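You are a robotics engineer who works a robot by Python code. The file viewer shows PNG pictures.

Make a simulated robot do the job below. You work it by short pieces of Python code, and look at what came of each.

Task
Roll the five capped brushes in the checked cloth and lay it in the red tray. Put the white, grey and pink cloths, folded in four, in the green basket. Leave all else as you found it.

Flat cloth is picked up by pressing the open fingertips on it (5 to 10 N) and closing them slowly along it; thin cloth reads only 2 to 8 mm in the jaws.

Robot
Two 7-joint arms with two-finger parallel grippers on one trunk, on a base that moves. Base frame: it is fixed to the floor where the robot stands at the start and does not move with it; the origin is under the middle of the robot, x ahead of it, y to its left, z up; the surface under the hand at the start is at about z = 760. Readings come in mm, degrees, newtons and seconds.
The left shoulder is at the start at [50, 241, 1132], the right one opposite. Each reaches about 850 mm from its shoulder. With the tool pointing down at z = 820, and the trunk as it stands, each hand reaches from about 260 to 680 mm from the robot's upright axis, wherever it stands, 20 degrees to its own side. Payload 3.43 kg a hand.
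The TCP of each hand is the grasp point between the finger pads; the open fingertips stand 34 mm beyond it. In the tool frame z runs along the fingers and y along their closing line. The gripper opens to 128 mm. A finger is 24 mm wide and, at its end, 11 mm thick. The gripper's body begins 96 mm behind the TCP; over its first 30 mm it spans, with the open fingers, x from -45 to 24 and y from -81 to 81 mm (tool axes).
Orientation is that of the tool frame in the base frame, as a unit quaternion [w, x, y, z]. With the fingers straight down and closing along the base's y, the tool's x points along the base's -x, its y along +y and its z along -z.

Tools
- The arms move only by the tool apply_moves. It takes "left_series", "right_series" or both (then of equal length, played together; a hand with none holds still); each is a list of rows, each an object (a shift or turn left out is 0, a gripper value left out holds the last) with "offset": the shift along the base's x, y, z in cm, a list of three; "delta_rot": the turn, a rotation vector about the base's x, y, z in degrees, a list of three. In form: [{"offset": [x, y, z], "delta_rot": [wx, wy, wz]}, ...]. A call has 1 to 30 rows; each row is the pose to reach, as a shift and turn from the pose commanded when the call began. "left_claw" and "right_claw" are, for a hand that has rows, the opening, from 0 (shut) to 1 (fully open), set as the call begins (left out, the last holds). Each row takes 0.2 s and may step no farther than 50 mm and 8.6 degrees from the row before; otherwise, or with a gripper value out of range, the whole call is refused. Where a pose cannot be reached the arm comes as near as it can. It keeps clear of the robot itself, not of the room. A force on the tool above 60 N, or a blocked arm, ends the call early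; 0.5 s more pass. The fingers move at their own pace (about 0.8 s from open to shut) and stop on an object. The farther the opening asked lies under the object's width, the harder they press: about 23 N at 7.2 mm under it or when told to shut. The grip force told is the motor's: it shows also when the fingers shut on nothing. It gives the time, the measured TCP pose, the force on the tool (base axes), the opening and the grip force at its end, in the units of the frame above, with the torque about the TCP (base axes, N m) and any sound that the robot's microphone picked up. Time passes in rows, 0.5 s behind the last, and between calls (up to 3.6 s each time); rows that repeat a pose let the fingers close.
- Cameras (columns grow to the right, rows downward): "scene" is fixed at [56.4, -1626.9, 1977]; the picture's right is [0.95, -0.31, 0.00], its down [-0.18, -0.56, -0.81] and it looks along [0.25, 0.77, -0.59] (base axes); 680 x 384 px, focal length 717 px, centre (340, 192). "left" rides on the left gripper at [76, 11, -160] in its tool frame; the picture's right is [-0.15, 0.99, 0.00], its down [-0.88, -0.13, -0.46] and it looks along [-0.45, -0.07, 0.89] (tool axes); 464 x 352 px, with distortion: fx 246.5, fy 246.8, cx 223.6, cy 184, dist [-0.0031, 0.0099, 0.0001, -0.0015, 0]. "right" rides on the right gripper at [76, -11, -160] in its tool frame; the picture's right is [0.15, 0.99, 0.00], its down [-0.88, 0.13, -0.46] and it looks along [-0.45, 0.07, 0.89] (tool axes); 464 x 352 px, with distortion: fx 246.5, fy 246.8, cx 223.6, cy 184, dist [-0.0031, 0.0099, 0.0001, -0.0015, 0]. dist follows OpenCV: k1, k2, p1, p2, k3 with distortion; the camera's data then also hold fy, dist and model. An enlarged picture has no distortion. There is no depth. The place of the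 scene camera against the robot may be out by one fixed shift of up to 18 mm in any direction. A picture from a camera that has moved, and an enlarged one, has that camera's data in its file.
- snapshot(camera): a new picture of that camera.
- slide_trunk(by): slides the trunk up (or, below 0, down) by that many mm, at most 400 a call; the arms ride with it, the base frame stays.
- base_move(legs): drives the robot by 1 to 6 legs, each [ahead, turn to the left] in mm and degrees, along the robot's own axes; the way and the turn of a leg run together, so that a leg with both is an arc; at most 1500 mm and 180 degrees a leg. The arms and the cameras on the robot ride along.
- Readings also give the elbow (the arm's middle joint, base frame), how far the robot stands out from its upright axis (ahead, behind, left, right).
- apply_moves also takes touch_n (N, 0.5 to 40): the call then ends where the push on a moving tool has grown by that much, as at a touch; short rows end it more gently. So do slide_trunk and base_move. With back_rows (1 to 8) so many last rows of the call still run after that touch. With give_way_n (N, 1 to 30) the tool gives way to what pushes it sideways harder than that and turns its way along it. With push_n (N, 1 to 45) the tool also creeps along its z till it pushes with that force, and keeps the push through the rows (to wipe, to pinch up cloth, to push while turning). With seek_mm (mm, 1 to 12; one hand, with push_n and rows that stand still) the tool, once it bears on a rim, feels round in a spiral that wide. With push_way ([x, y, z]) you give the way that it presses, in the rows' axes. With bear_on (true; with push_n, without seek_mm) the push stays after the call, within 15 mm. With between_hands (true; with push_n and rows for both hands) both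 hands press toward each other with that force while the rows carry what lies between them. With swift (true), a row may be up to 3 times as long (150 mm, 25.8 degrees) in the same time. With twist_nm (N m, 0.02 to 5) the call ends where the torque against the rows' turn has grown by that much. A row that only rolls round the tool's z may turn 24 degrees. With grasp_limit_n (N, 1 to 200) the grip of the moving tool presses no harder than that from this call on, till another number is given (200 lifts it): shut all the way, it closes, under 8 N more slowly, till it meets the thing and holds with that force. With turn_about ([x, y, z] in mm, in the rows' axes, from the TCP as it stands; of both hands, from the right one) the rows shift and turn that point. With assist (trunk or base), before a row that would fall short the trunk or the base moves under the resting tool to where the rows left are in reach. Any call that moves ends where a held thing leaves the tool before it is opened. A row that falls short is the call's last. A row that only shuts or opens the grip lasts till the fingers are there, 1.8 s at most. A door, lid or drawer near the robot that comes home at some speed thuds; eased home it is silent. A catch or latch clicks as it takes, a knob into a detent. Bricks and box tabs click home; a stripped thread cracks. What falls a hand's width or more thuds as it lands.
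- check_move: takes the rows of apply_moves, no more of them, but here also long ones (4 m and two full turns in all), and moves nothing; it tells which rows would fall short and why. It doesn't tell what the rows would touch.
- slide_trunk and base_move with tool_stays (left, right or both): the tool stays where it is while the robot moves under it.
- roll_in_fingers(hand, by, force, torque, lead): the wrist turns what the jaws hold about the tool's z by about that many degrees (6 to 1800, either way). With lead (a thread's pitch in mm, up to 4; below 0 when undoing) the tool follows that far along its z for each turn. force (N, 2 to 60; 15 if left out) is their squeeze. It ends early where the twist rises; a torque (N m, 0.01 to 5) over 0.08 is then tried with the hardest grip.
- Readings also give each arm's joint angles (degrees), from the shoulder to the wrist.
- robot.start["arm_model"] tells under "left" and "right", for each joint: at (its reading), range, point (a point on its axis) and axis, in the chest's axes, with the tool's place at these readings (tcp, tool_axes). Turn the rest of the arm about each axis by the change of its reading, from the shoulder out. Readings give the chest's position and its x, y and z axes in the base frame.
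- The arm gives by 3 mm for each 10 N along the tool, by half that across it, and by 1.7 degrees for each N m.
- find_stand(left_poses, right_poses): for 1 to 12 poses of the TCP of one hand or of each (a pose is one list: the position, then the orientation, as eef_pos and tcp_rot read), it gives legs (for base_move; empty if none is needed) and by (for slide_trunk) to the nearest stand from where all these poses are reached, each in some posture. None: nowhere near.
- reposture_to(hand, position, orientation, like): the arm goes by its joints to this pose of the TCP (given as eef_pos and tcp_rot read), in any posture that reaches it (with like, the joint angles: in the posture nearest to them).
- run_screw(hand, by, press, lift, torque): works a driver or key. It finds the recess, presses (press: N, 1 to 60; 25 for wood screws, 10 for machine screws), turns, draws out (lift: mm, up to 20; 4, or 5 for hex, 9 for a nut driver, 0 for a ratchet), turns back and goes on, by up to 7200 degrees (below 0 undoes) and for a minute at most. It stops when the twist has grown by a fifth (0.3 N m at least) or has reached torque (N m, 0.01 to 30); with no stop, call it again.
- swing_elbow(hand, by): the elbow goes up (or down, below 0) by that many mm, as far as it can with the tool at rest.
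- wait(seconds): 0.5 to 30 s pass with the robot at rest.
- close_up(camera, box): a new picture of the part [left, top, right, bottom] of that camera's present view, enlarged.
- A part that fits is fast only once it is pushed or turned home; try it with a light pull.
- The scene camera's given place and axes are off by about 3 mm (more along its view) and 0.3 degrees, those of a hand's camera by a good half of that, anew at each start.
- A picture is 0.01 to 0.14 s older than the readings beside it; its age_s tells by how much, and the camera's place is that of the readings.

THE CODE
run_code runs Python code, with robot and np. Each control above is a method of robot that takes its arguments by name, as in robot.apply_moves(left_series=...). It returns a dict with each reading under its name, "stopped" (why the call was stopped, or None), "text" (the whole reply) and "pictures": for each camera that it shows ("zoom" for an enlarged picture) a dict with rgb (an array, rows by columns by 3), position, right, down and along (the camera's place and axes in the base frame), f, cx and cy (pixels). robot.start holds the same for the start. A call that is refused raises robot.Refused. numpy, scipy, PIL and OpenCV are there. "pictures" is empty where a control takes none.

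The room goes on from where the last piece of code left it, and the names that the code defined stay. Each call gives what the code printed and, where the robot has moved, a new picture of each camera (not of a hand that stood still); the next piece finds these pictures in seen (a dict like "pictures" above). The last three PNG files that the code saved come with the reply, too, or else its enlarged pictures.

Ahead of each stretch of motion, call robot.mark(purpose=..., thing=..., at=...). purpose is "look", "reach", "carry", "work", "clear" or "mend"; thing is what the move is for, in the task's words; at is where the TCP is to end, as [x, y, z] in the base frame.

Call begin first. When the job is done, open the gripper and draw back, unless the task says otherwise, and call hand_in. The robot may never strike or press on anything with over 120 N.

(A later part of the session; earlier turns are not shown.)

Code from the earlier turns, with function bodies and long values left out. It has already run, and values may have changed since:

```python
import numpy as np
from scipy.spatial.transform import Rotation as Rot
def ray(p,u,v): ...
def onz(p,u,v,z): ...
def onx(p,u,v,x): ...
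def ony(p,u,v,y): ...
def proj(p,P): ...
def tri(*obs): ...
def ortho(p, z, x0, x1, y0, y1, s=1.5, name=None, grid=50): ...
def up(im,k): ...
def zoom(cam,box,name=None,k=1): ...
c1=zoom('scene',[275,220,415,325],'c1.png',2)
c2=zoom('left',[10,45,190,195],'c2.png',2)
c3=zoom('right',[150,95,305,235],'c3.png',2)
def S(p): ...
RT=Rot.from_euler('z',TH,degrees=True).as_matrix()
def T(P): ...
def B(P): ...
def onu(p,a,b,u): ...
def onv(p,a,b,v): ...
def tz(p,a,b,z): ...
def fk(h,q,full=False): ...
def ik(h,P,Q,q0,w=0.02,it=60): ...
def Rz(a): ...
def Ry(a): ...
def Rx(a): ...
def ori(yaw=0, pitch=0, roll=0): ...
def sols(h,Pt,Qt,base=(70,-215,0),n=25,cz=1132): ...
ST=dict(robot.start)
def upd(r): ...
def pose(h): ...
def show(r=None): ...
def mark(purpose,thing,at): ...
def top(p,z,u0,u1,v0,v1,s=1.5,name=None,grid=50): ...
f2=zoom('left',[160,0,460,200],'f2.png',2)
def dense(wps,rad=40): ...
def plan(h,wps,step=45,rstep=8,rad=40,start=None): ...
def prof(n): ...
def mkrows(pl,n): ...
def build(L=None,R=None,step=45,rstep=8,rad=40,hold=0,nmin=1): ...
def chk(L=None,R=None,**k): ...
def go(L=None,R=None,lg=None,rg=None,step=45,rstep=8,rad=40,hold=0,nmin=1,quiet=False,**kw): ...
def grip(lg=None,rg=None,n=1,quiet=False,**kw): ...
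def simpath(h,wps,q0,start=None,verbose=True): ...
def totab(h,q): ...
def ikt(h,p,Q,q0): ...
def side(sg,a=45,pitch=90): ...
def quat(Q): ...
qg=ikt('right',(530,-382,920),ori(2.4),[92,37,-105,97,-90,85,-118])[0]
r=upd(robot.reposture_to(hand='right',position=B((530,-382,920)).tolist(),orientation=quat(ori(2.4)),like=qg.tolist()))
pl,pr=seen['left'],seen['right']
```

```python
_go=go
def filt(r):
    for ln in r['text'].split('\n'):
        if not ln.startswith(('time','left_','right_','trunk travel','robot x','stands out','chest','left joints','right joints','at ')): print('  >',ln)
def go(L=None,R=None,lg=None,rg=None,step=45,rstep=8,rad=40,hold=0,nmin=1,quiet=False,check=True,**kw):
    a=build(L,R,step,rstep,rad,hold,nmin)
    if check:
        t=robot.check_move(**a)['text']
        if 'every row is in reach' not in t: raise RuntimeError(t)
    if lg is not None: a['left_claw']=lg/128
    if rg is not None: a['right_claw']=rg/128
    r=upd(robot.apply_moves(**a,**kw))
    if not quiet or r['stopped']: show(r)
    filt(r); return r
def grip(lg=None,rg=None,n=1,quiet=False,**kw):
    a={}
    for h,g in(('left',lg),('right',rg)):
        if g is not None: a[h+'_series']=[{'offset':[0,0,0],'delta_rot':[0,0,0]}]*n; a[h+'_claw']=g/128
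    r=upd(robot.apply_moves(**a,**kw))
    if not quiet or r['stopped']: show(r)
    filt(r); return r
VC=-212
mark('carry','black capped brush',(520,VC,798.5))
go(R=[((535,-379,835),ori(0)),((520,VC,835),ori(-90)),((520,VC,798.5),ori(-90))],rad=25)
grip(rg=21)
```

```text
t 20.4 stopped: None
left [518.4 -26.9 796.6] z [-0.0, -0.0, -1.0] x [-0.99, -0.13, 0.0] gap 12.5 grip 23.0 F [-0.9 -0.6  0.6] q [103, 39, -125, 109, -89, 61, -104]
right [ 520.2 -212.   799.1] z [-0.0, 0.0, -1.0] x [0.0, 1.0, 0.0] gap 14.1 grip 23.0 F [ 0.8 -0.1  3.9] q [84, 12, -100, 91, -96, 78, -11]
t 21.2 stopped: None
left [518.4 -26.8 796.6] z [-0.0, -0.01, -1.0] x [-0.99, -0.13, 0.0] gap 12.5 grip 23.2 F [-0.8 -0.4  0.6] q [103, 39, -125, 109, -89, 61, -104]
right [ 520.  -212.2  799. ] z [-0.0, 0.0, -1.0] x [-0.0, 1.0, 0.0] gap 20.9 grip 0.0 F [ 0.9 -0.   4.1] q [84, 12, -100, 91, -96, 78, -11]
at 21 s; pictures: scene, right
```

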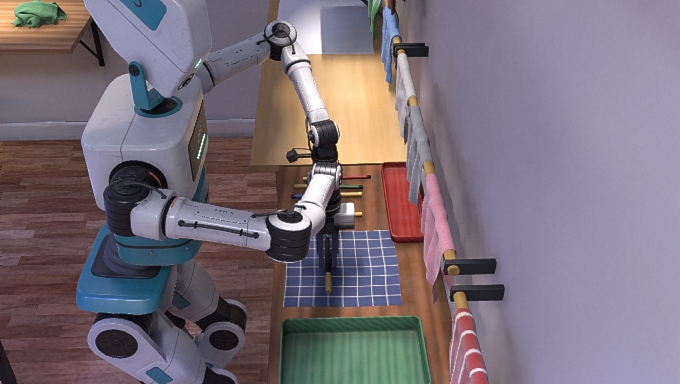

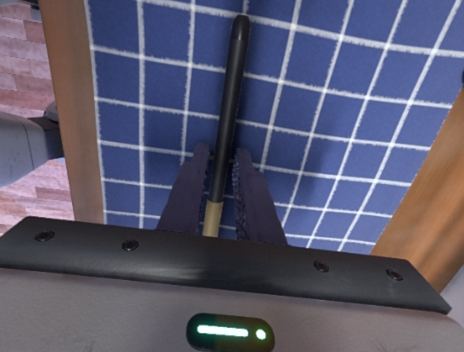

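```python
mark('clear','black capped brush',(410,-420,870))
go(R=[((520,VC,850),ori(-90)),((410,-420,870),ori(-180))],L=[((518,-27,835),ori(7.6)),((505,-60,835),ori(25))],rad=25,quiet=True)
mark('carry','white capped brush',(490,VC,798.5))
go(L=[((490,VC,835),ori(90)),((490,VC,798.5),ori(90))],rad=25,quiet=True)
grip(lg=19.5)
```

```text
t 28.0 stopped: None
left [ 490.4 -211.8  798.8] z [0.0, -0.0, -1.0] x [-0.0, -1.0, 0.0] gap 19.8 grip 0.1 F [-0.1 -0.2  1.1] q [101, 7, -120, 98, -82, 60, -3]
right [ 409.9 -419.7  870. ] z [-0.01, -0.0, -1.0] x [1.0, 0.0, -0.01] gap 20.9 grip 0.0 F [ 1.5 -1.3  1.9] q [93, 58, -99, 134, -93, 84, 74]
at 28 s; pictures: scene, right, left
```

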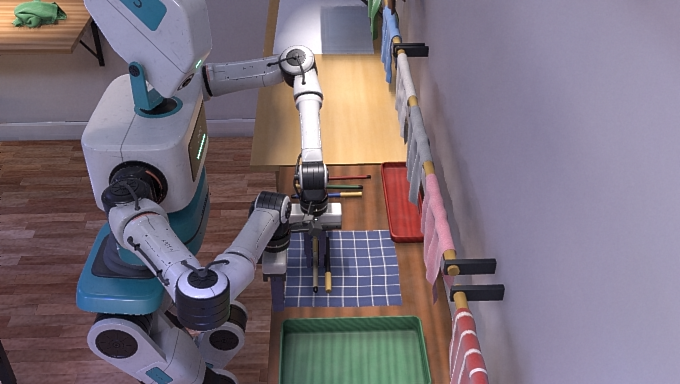

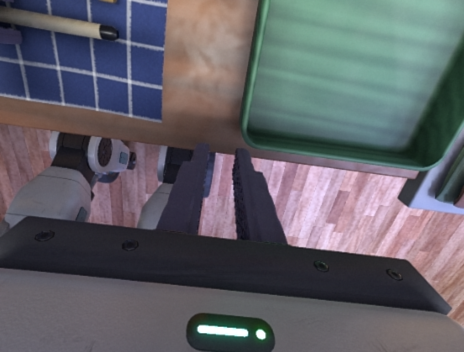

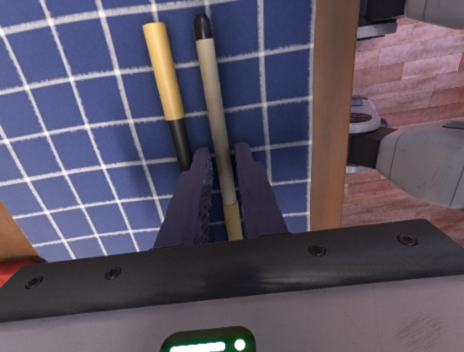

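```python
def fetch(name,u,v,yaw,g=25):
    p,Q=pose('left')
    mark('reach',name+' capped brush',(u,v,796.5))
    go(L=[((p[0],p[1],max(p[2]+35,840)),Q),((u,v,840),ori(yaw)),((u,v,796.5),ori(yaw))],lg=g,rad=25,quiet=True)
    grip(lg=0,n=1,quiet=True); print('gap',ST['left_finger_gap'],ST['left_gripper_force'])
fetch('blue',521.5,76.5,0.6,g=24)
mark('carry','blue capped brush',(550,VC,798.5))
go(L=[((521.5,76.5,840),ori(0.6)),((550,VC,840),ori(90)),((550,VC,798.5),ori(90))],rad=25)
```

```text
gap 13.3 22.6
t 35.7 stopped: None
left [ 550.4 -212.   798.1] z [0.0, -0.0, -1.0] x [-0.0, -1.0, 0.0] gap 13.3 grip 23.4 F [-0.9  0.7  0. ] q [97, 6, -117, 84, -80, 64, -15]
right [ 409.9 -419.6  870. ] z [-0.01, -0.0, -1.0] x [1.0, 0.0, -0.01] gap 20.9 grip 0.0 F [-0.7 -1.6  0.1] q [93, 58, -99, 134, -93, 84, 74]
at 36 s; pictures: scene, left
```

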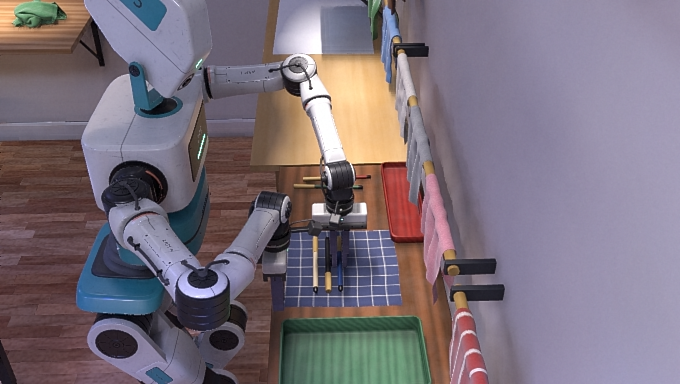

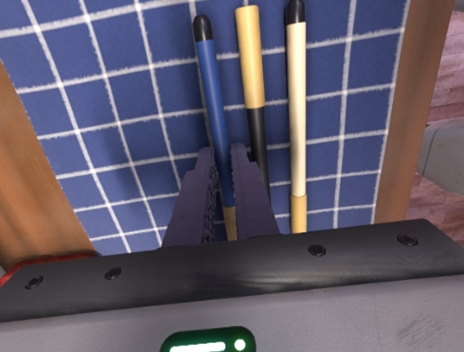

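```python
grip(lg=20,quiet=True)
mark('work','capped brushes',(520,VC,799))
go(L=[((550,VC,818),ori(90))],quiet=True)
go(L=[((520,VC,818),ori(90))],lg=90,nmin=2,quiet=True)
go(L=[((520,VC,799),ori(90))],nmin=2,quiet=True)
grip(lg=46,n=2,grasp_limit_n=4)
g1=zoom('left',[150,0,330,240],'g1.png',2)
g2=zoom('scene',[290,240,370,305],'g2.png',1)
```

```text
t 42.2 stopped: None
left [ 520.  -212.3  798.9] z [-0.01, -0.0, -1.0] x [-0.01, -1.0, 0.0] gap 47.1 grip 0.1 F [-0.4  0.3  0. ] q [98, 7, -118, 91, -81, 64, -9]
right [ 409.9 -419.7  870. ] z [-0.01, -0.0, -1.0] x [1.0, 0.0, -0.01] gap 20.9 grip 0.1 F [-0.7 -1.6  0.6] q [93, 58, -99, 134, -93, 84, 74]
at 42 s; pictures: scene, left, g1.png, g2.png
```

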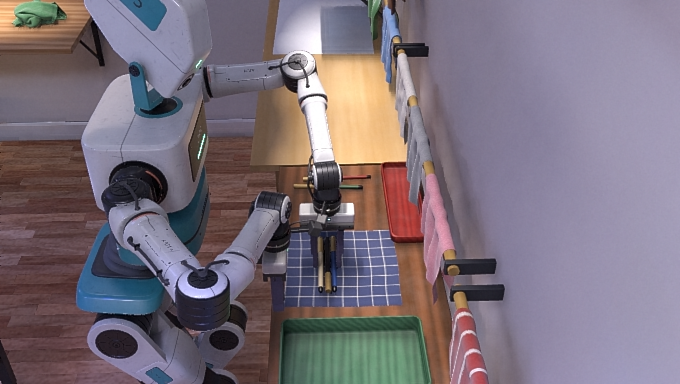

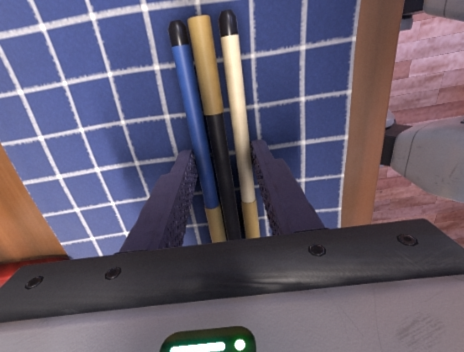

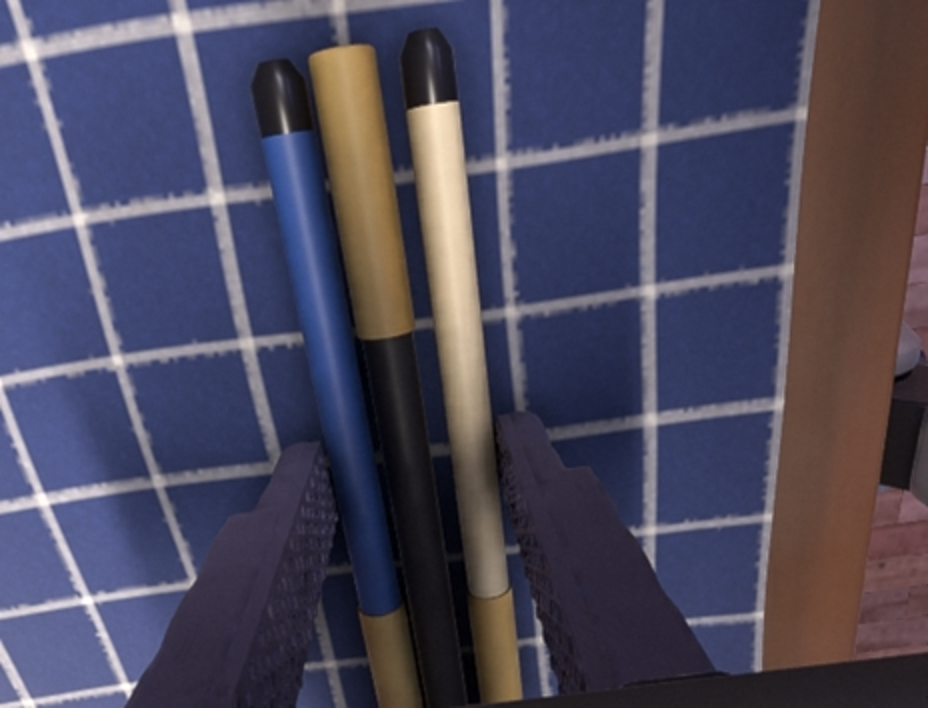

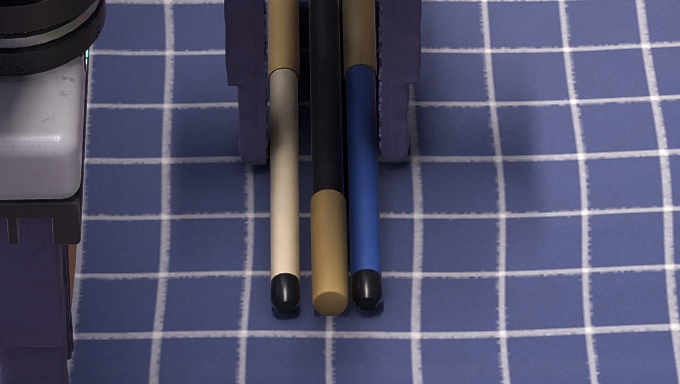

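```python
mark('reach','green and red capped brushes',(542,140.5,796))
go(L=[((520,VC,840),ori(90)),((542,140.5,840),ori(0)),((542,140.5,796),ori(0))],lg=70,rad=25,quiet=True)
grip(lg=0,n=3,grasp_limit_n=6)
g1=zoom('left',[150,0,330,240],'g1.png',2)
g2=zoom('scene',[290,240,370,305],'g2.png',1)
```

```text
t 51.2 stopped: None
left [541.7 140.9 795.7] z [0.0, -0.0, -1.0] x [-1.0, -0.0, -0.0] gap 25.1 grip 4.9 F [-0.8  0.3  0.3] q [100, 63, -122, 102, -90, 66, -140]
right [ 409.9 -419.7  870. ] z [-0.01, -0.0, -1.0] x [1.0, 0.0, -0.01] gap 20.9 grip 0.0 F [-1.8 -0.3  0.8] q [92, 58, -99, 134, -94, 84, 74]
at 52 s; pictures: scene, left, g1.png, g2.png
```

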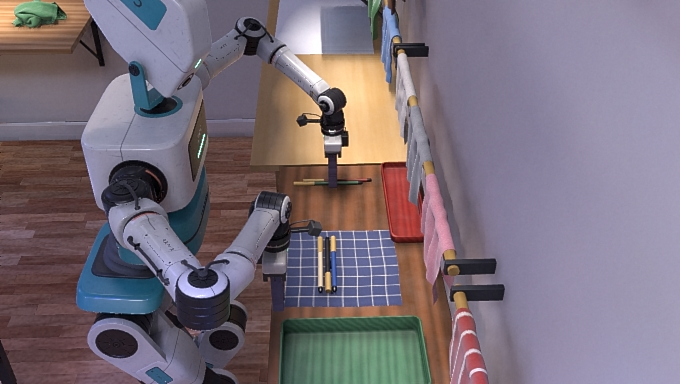

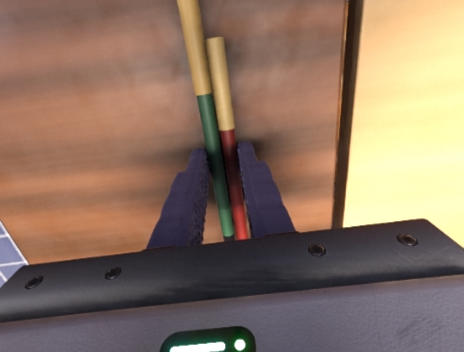

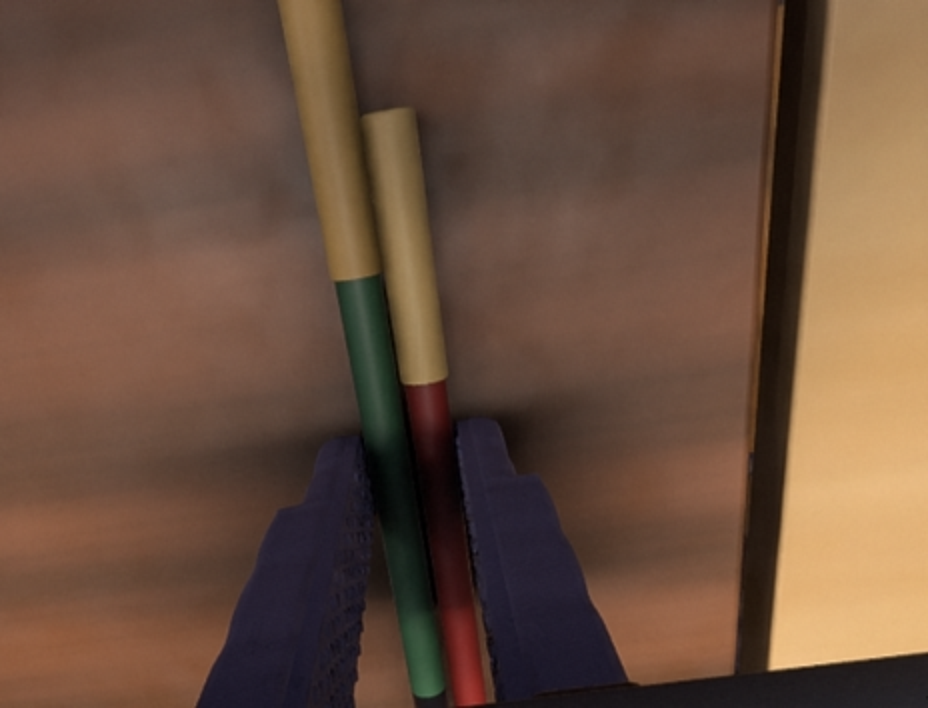

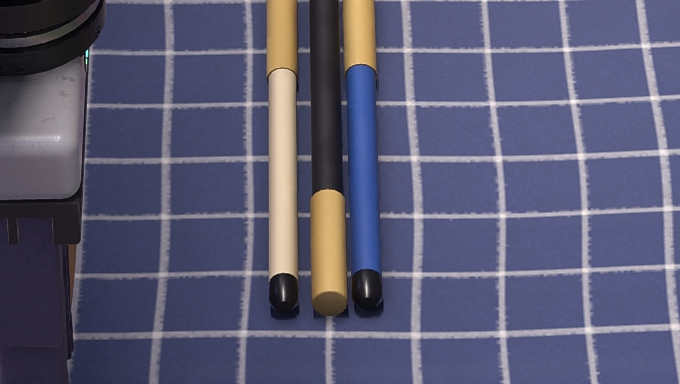

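```python
print([tz(S(g2),x,y,768) for x,y in((284,285),(329,290),(366,285),(282,68),(360,65))])
mark('carry','green and red capped brushes',(519.5,VC,811.5))
go(L=[((542,140.5,850),ori(0)),((519.5,VC,850),ori(90)),((519.5,VC,811.5),ori(90))],rad=25,step=38,rstep=7)
g1=zoom('left',[150,0,330,240],'g1.png',2)
g2=zoom('scene',[290,240,370,305],'g2.png',1)
```

```text
[array([ 500.7, -300.9,  768. ]), array([ 519.1, -304.5,  768. ]), array([ 534.2, -302.1,  768. ]), array([ 501.6, -165.9,  768. ]), array([ 535.5, -165.1,  768. ])]
t 55.5 stopped: None
left [ 519.7 -212.4  811.2] z [-0.0, 0.0, -1.0] x [-0.0, -1.0, -0.0] gap 25.1 grip 5.0 F [-0.4  0.3  0.3] q [98, 8, -115, 92, -82, 66, -9]
right [ 410.  -419.8  870. ] z [-0.01, -0.0, -1.0] x [1.0, 0.0, -0.01] gap 20.9 grip 0.1 F [-1.9 -0.9  2. ] q [93, 58, -99, 134, -93, 84, 74]
at 56 s; pictures: scene, left, g1.png, g2.png
```

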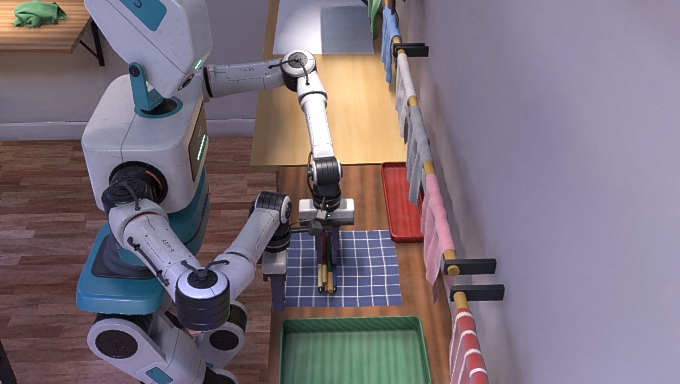

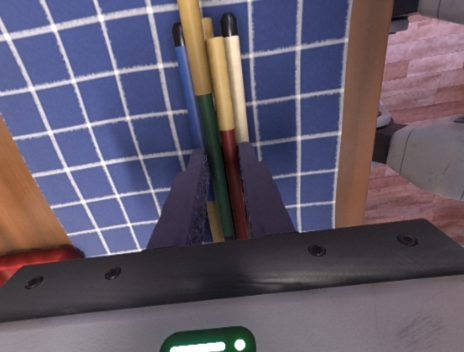

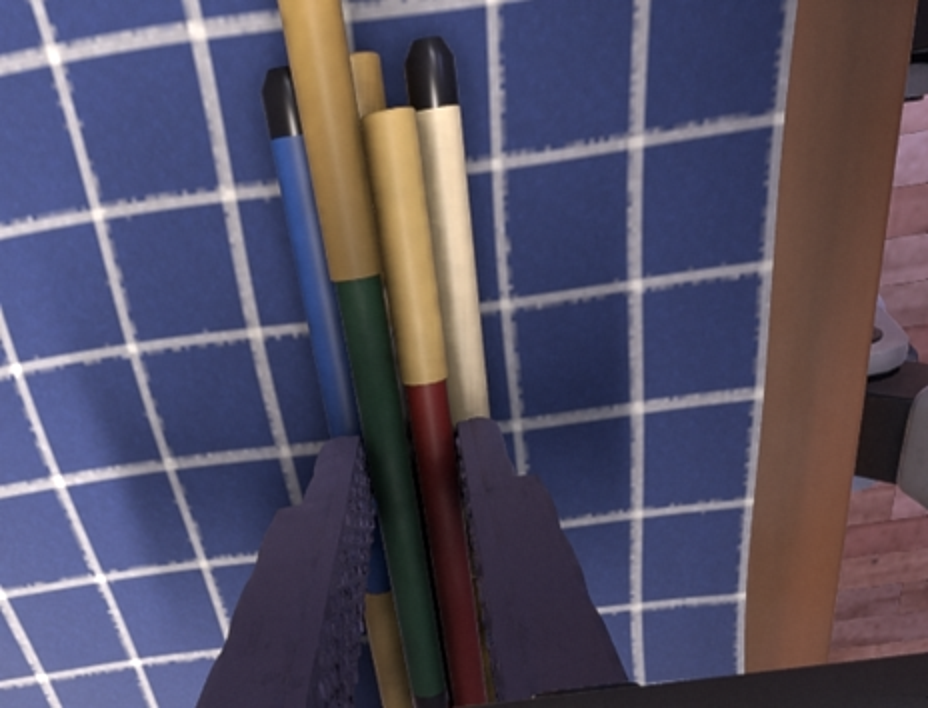

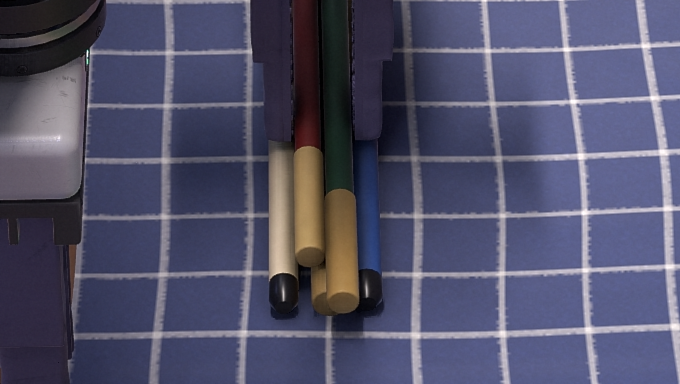

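```python
mark('clear','green and red capped brushes',(519.5,VC,850))
grip(lg=34,n=2,quiet=True)
mark('reach','checked cloth',(420,-96,799))
go(L=[((519.5,VC,860),ori(90)),((420,-96,840),ori(180)),((420,-96,799),ori(180))],rad=25,quiet=True)
go(R=[((420,-329.5,830),ori(180)),((420,-329.5,799),ori(180))],rg=34,rad=25)
g2=zoom('scene',[275,220,385,315],'g2.png',2)
```

```text
t 61.7 stopped: None
left [419.4 -96.4 798.9] z [0.01, 0.01, -1.0] x [1.0, -0.0, 0.01] gap 34.2 grip 0.0 F [-0.2 -0.4  1.2] q [106, 27, -127, 126, -96, 58, 98]
right [ 420.  -329.9  798.7] z [-0.0, -0.0, -1.0] x [1.0, 0.0, -0.0] gap 33.8 grip 0.1 F [-0.  -2.1  3.3] q [82, 37, -102, 124, -105, 80, 88]
at 62 s; pictures: scene, right, left, g2.png
```

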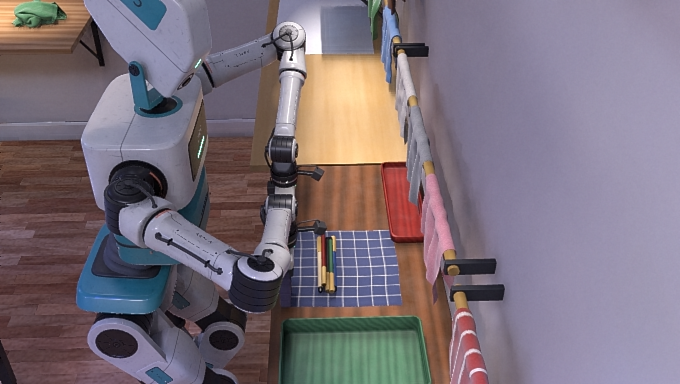

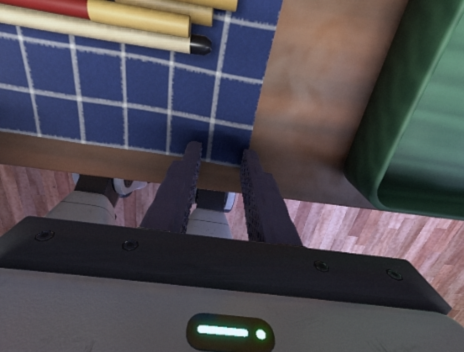

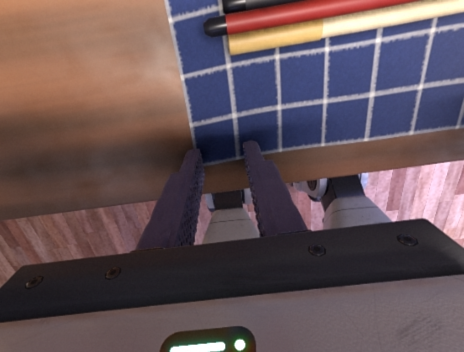

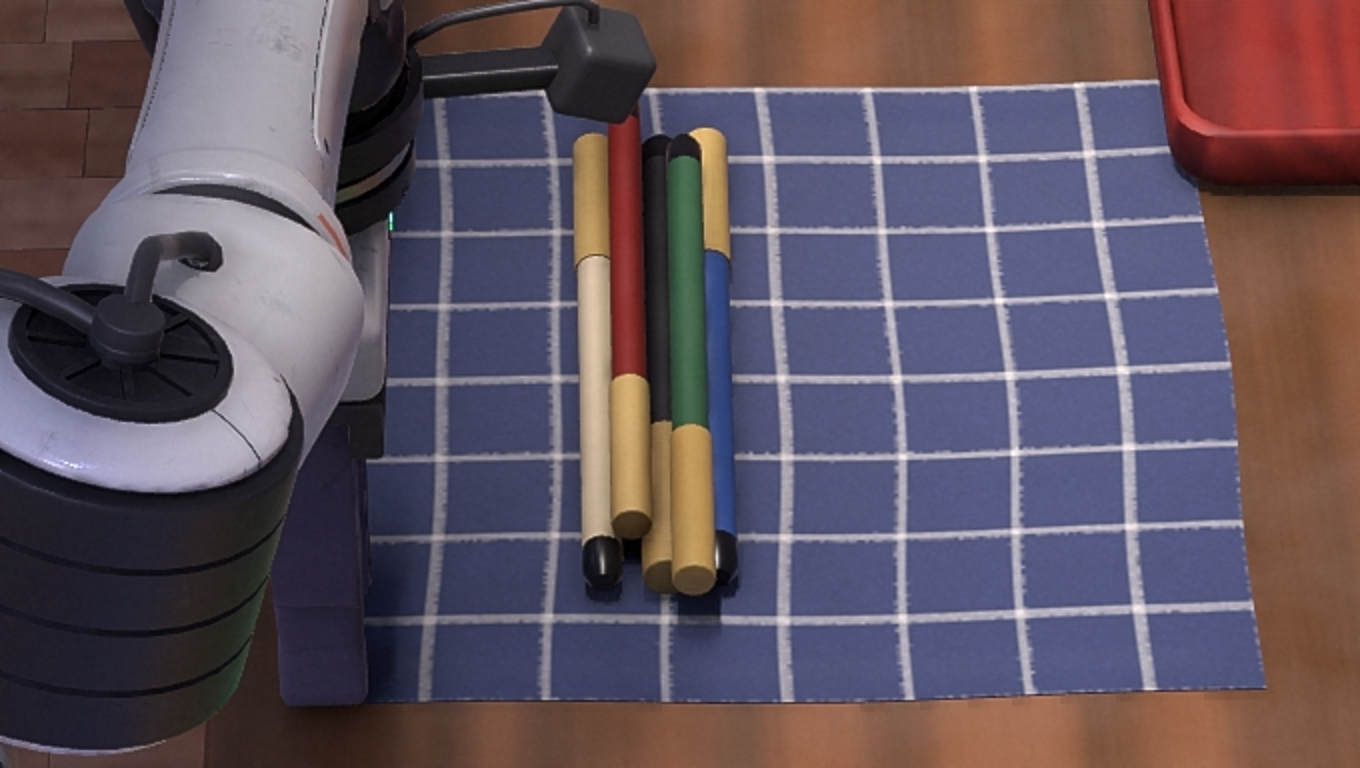

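```python
mark('reach','checked cloth',(420,-96,795))
go(L=[((420,-96,795.5),ori(180))],R=[((420,-329.5,795.5),ori(180))],hold=3,push_n=8)
grip(lg=0,rg=0,n=6,push_n=8,grasp_limit_n=7.5)
g1=zoom('left',[160,80,300,220],'g1.png',2)
g3=zoom('right',[150,80,290,220],'g3.png',2)
```

```text
t 62.7 stopped: None
left [420.8 -96.2 795.1] z [0.0, -0.0, -1.0] x [1.0, -0.0, 0.0] gap 34.2 grip 0.0 F [-0.6 -0.5  7.8] q [105, 27, -128, 125, -97, 57, 97]
right [ 419.4 -329.6  794.6] z [0.0, 0.0, -1.0] x [1.0, 0.0, 0.0] gap 33.8 grip 0.2 F [0.3 0.5 6. ] q [82, 37, -103, 124, -106, 79, 88]
t 66.7 stopped: None
left [420.9 -97.2 795. ] z [0.0, -0.01, -1.0] x [1.0, 0.0, 0.0] gap 2.3 grip 7.2 F [-0.4 -2.1  9.3] q [105, 27, -127, 125, -97, 57, 97]
right [ 420.1 -328.   794.5] z [0.01, 0.0, -1.0] x [1.0, -0.0, 0.01] gap 2.3 grip 7.4 F [-0.4  0.4  7.3] q [82, 37, -103, 124, -106, 79, 88]
at 67 s; pictures: scene, right, left, g1.png, g3.png
```

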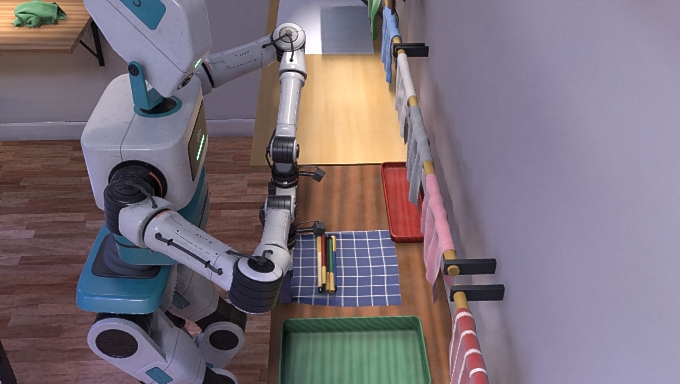

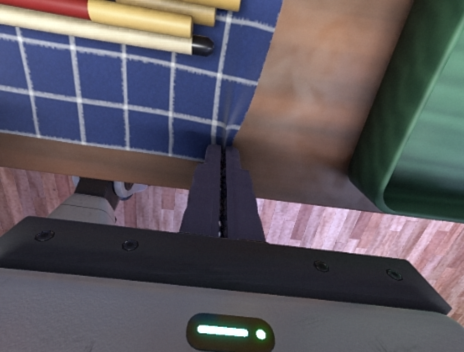

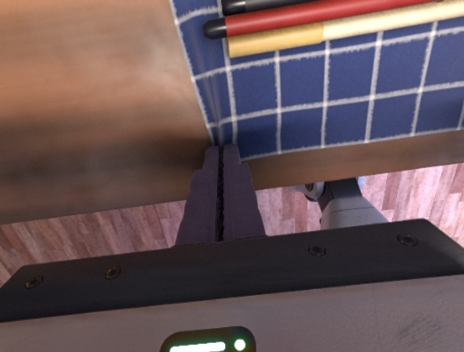

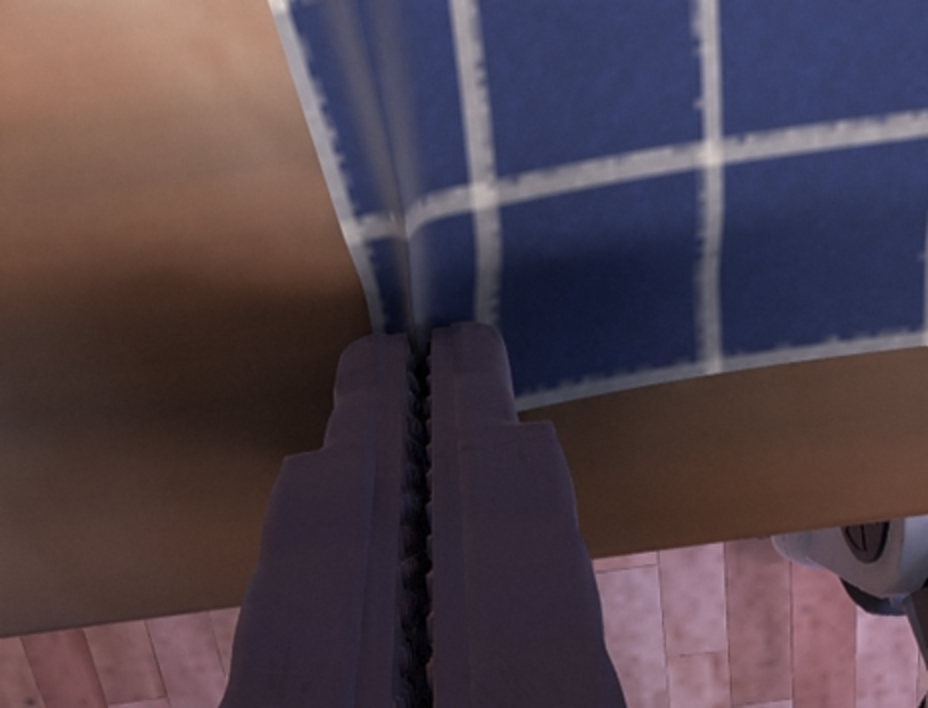

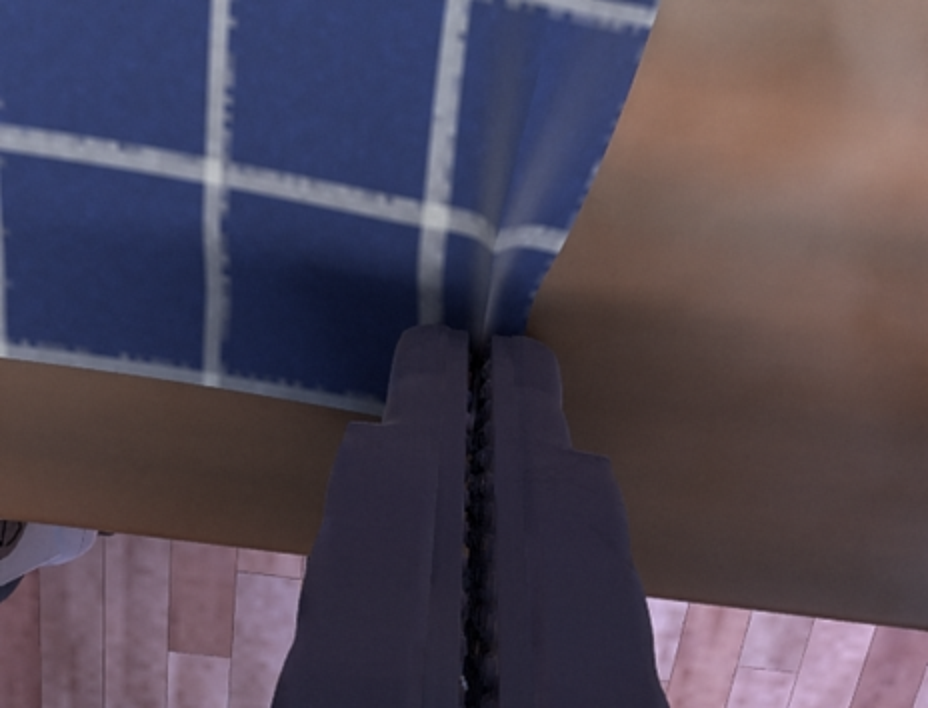

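```python
def tipw(u,v,z,Q): return (np.array([u,v,z],float)-34*Q[:,2],Q)
def both(seq,vl,vr,**k):
    return go(L=[tipw(u,vl,z,ori(180,p)) for u,z,p in seq],R=[tipw(u,vr,z,ori(180,p)) for u,z,p in seq],**k)
mark('work','checked cloth',(470,-97,835))
both([(415,767,0),(370,770,0),(385,798,-8),(425,822,-20),(462,812,-30)],-97.5,-327.5,step=20,rstep=6,rad=20,lg=0,rg=0,grasp_limit_n=20)
g2=zoom('scene',[265,220,385,315],'g2.png',2)
```

```text
t 69.3 stopped: None
left [478.3 -96.9 838.1] z [-0.5, -0.0, -0.86] x [0.86, 0.0, -0.5] gap 1.9 grip 22.9 F [-1.8 -2.5  1.3] q [96, 24, -116, 86, -56, 83, 54]
right [ 478.1 -327.6  839. ] z [-0.51, 0.0, -0.86] x [0.86, 0.01, -0.51] gap 1.9 grip 22.8 F [ 1.1  3.1 -0.2] q [82, 26, -94, 84, -71, 98, 57]
at 69 s; pictures: scene, right, left, g2.png
```

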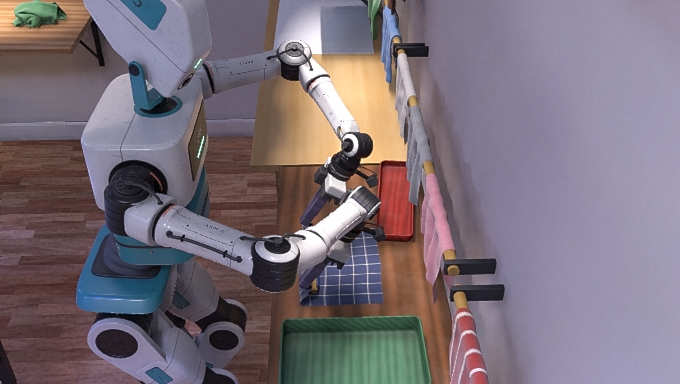

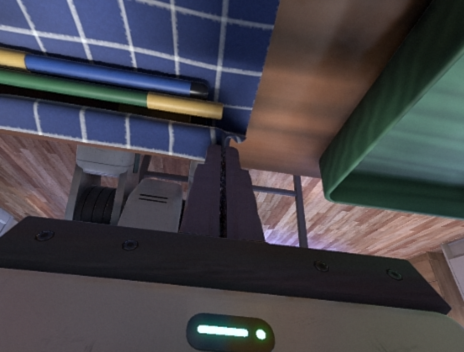

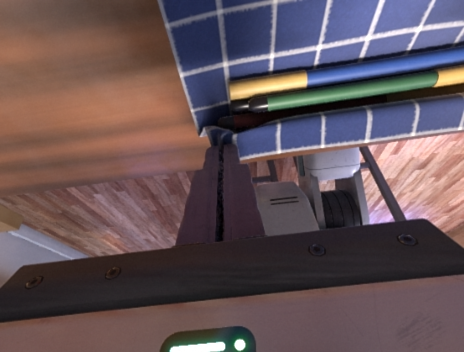

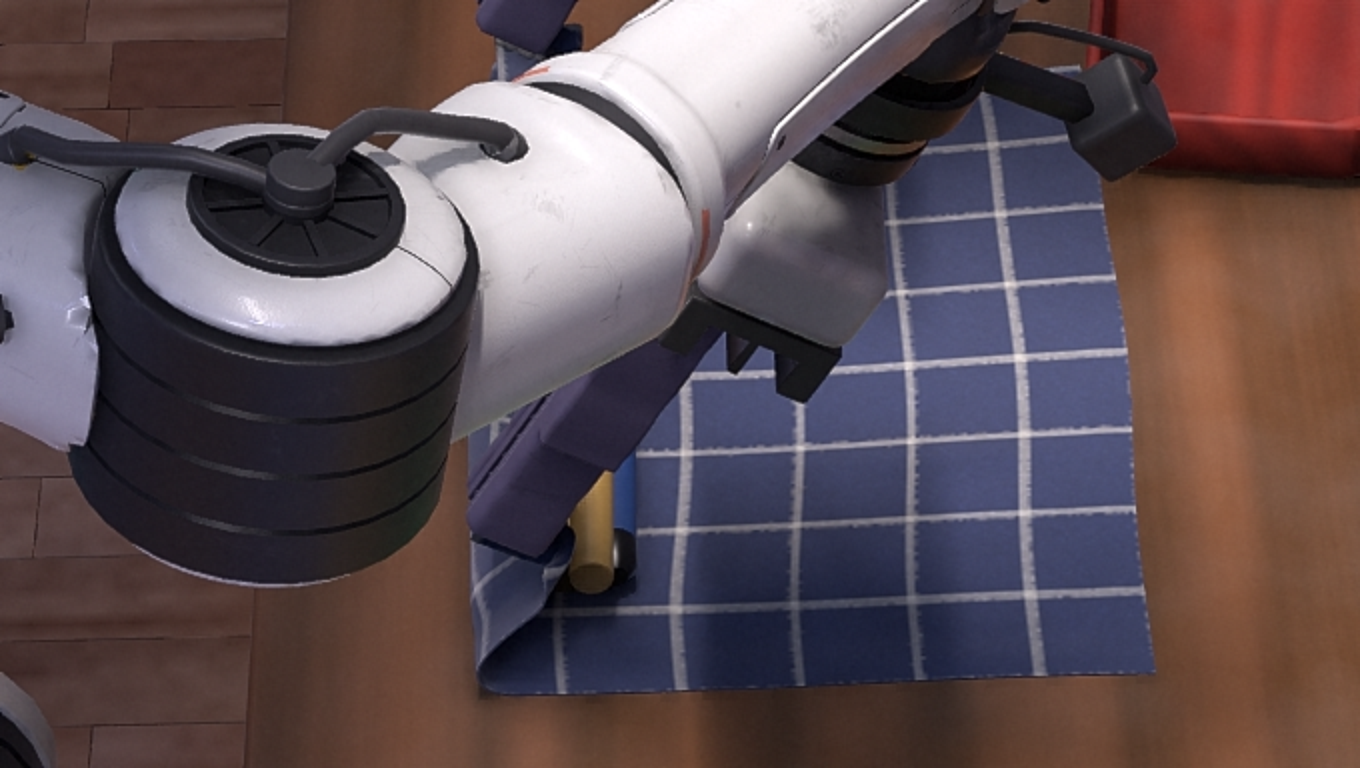

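```python
h1=zoom('scene',[340,150,440,260],'h1.png',2)
h2=zoom('left',[140,0,400,200],'h2.png',2)
h3=zoom('right',[60,0,320,200],'h3.png',2)
print('corner FR',tz(S(g2),1155/2,673/2,761),'blue end',tz(S(g2),622/2,560/2,768),'green end',tz(S(g2),591/2,576/2,781))
```

```text
corner FR [ 650.  -349.8  761. ] blue end [ 494.2 -304.2  768. ] green end [ 485.1 -324.2  781. ]
at 69 s; pictures: h1.png, h2.png, h3.png
```

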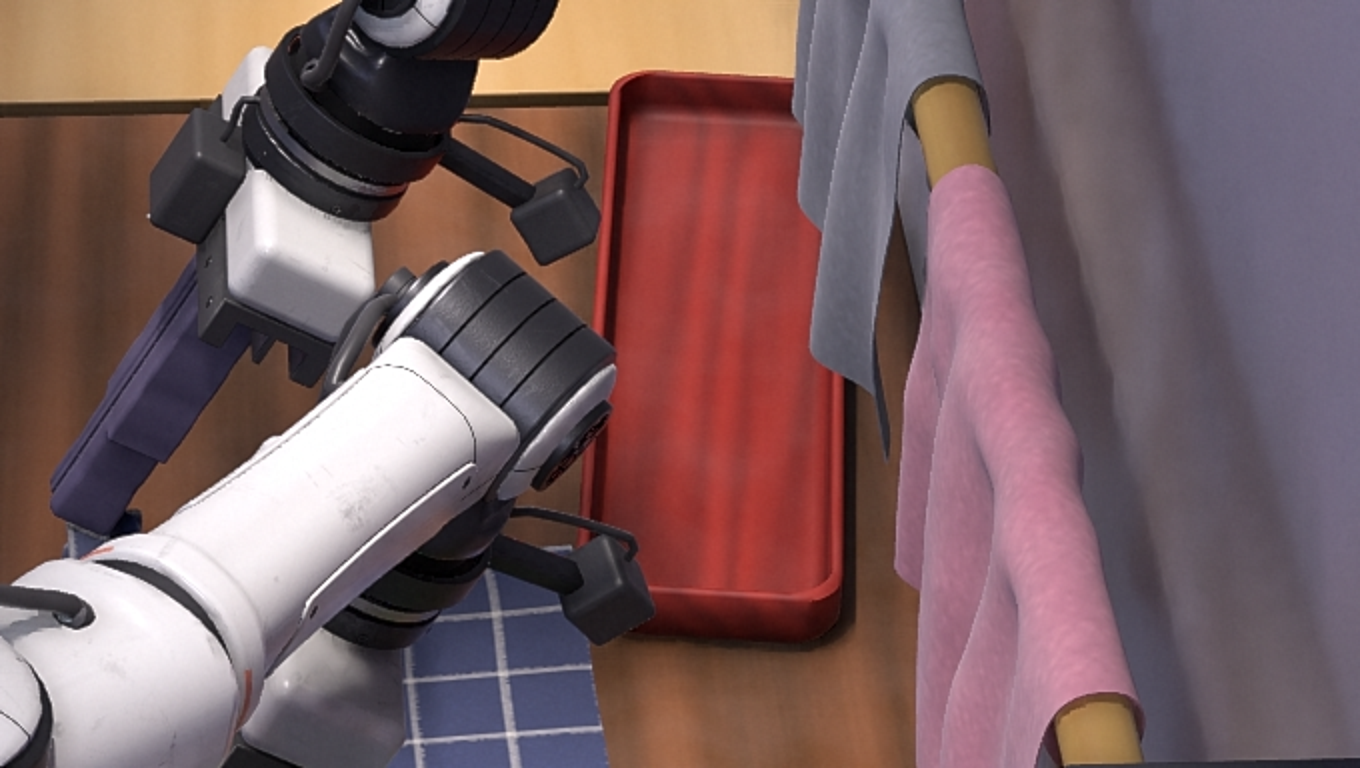

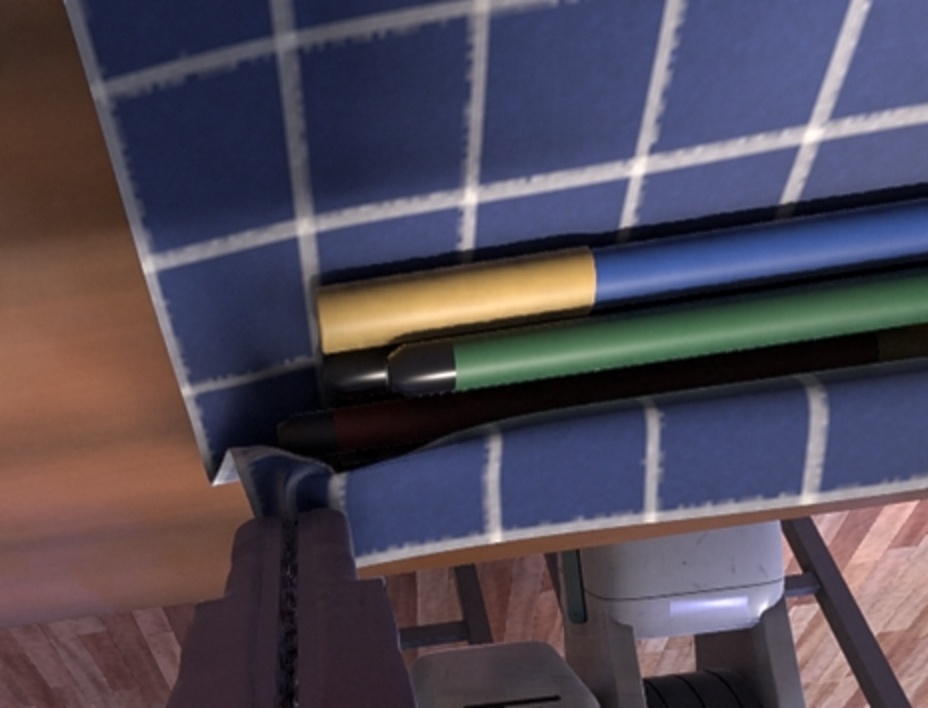

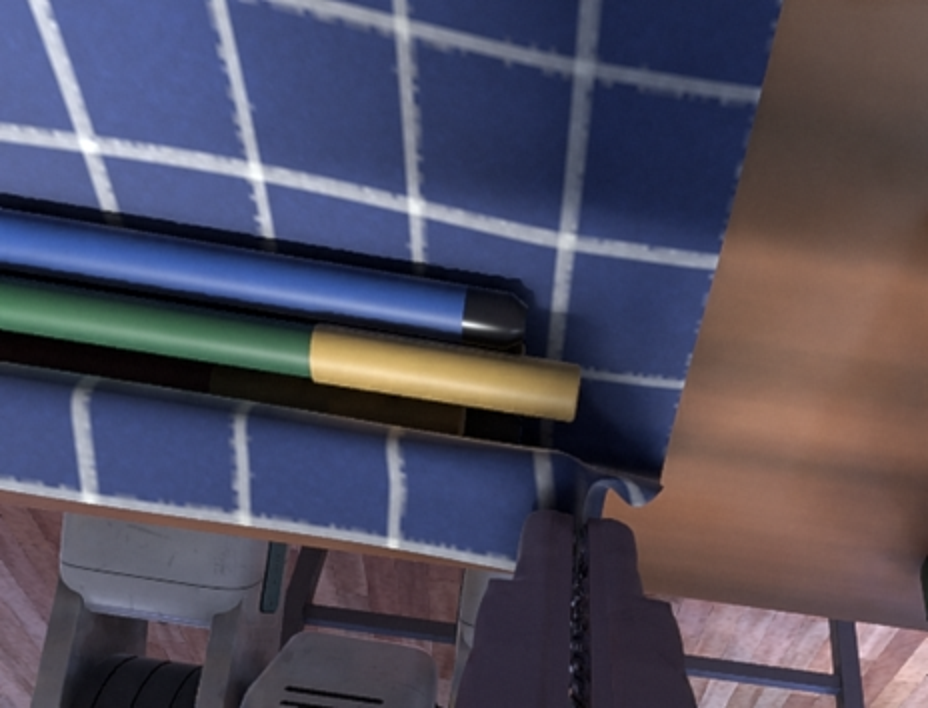

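```python
print('tray',tz(S(h1),700/2,590/2,783),tz(S(h1),838/2,560/2,783),tz(S(h1),590/2,440/2,783),tz(S(h1),612/2,100/2,783),tz(S(h1),700/2,73/2,783),'cloth corner',tz(S(h1),572/2,547/2,761))
mark('work','checked cloth',(535,-98,812))
both([(492,806,-36),(512,786,-40)],-98.5,-326.5,step=15,rstep=5,rad=20)
g2=zoom('scene',[275,250,365,315],'g2.png',2)
h2=zoom('left',[140,0,400,200],'h2.png',2)
h3=zoom('right',[60,0,320,200],'h3.png',2)
```

```text
tray [ 692.1 -122.2  783. ] [ 745.8 -106.4  783. ] [658.  -29.6 783. ] [685.5 206.1 783. ] [725.  225.5 783. ] cloth corner [648.8 -68.1 761. ]
t 71.0 stopped: None
left [533.3 -98.2 811.7] z [-0.64, 0.01, -0.76] x [0.76, -0.0, -0.64] gap 1.9 grip 22.7 F [-0.7 -1.3  0.9] q [86, 10, -115, 51, -51, 100, 37]
right [ 534.5 -327.6  811.9] z [-0.64, 0.0, -0.77] x [0.77, -0.01, -0.64] gap 1.9 grip 23.3 F [-0.9  2.1 -0.4] q [78, 10, -96, 46, -70, 108, 38]
at 71 s; pictures: scene, right, left, g2.png, h2.png, h3.png
```

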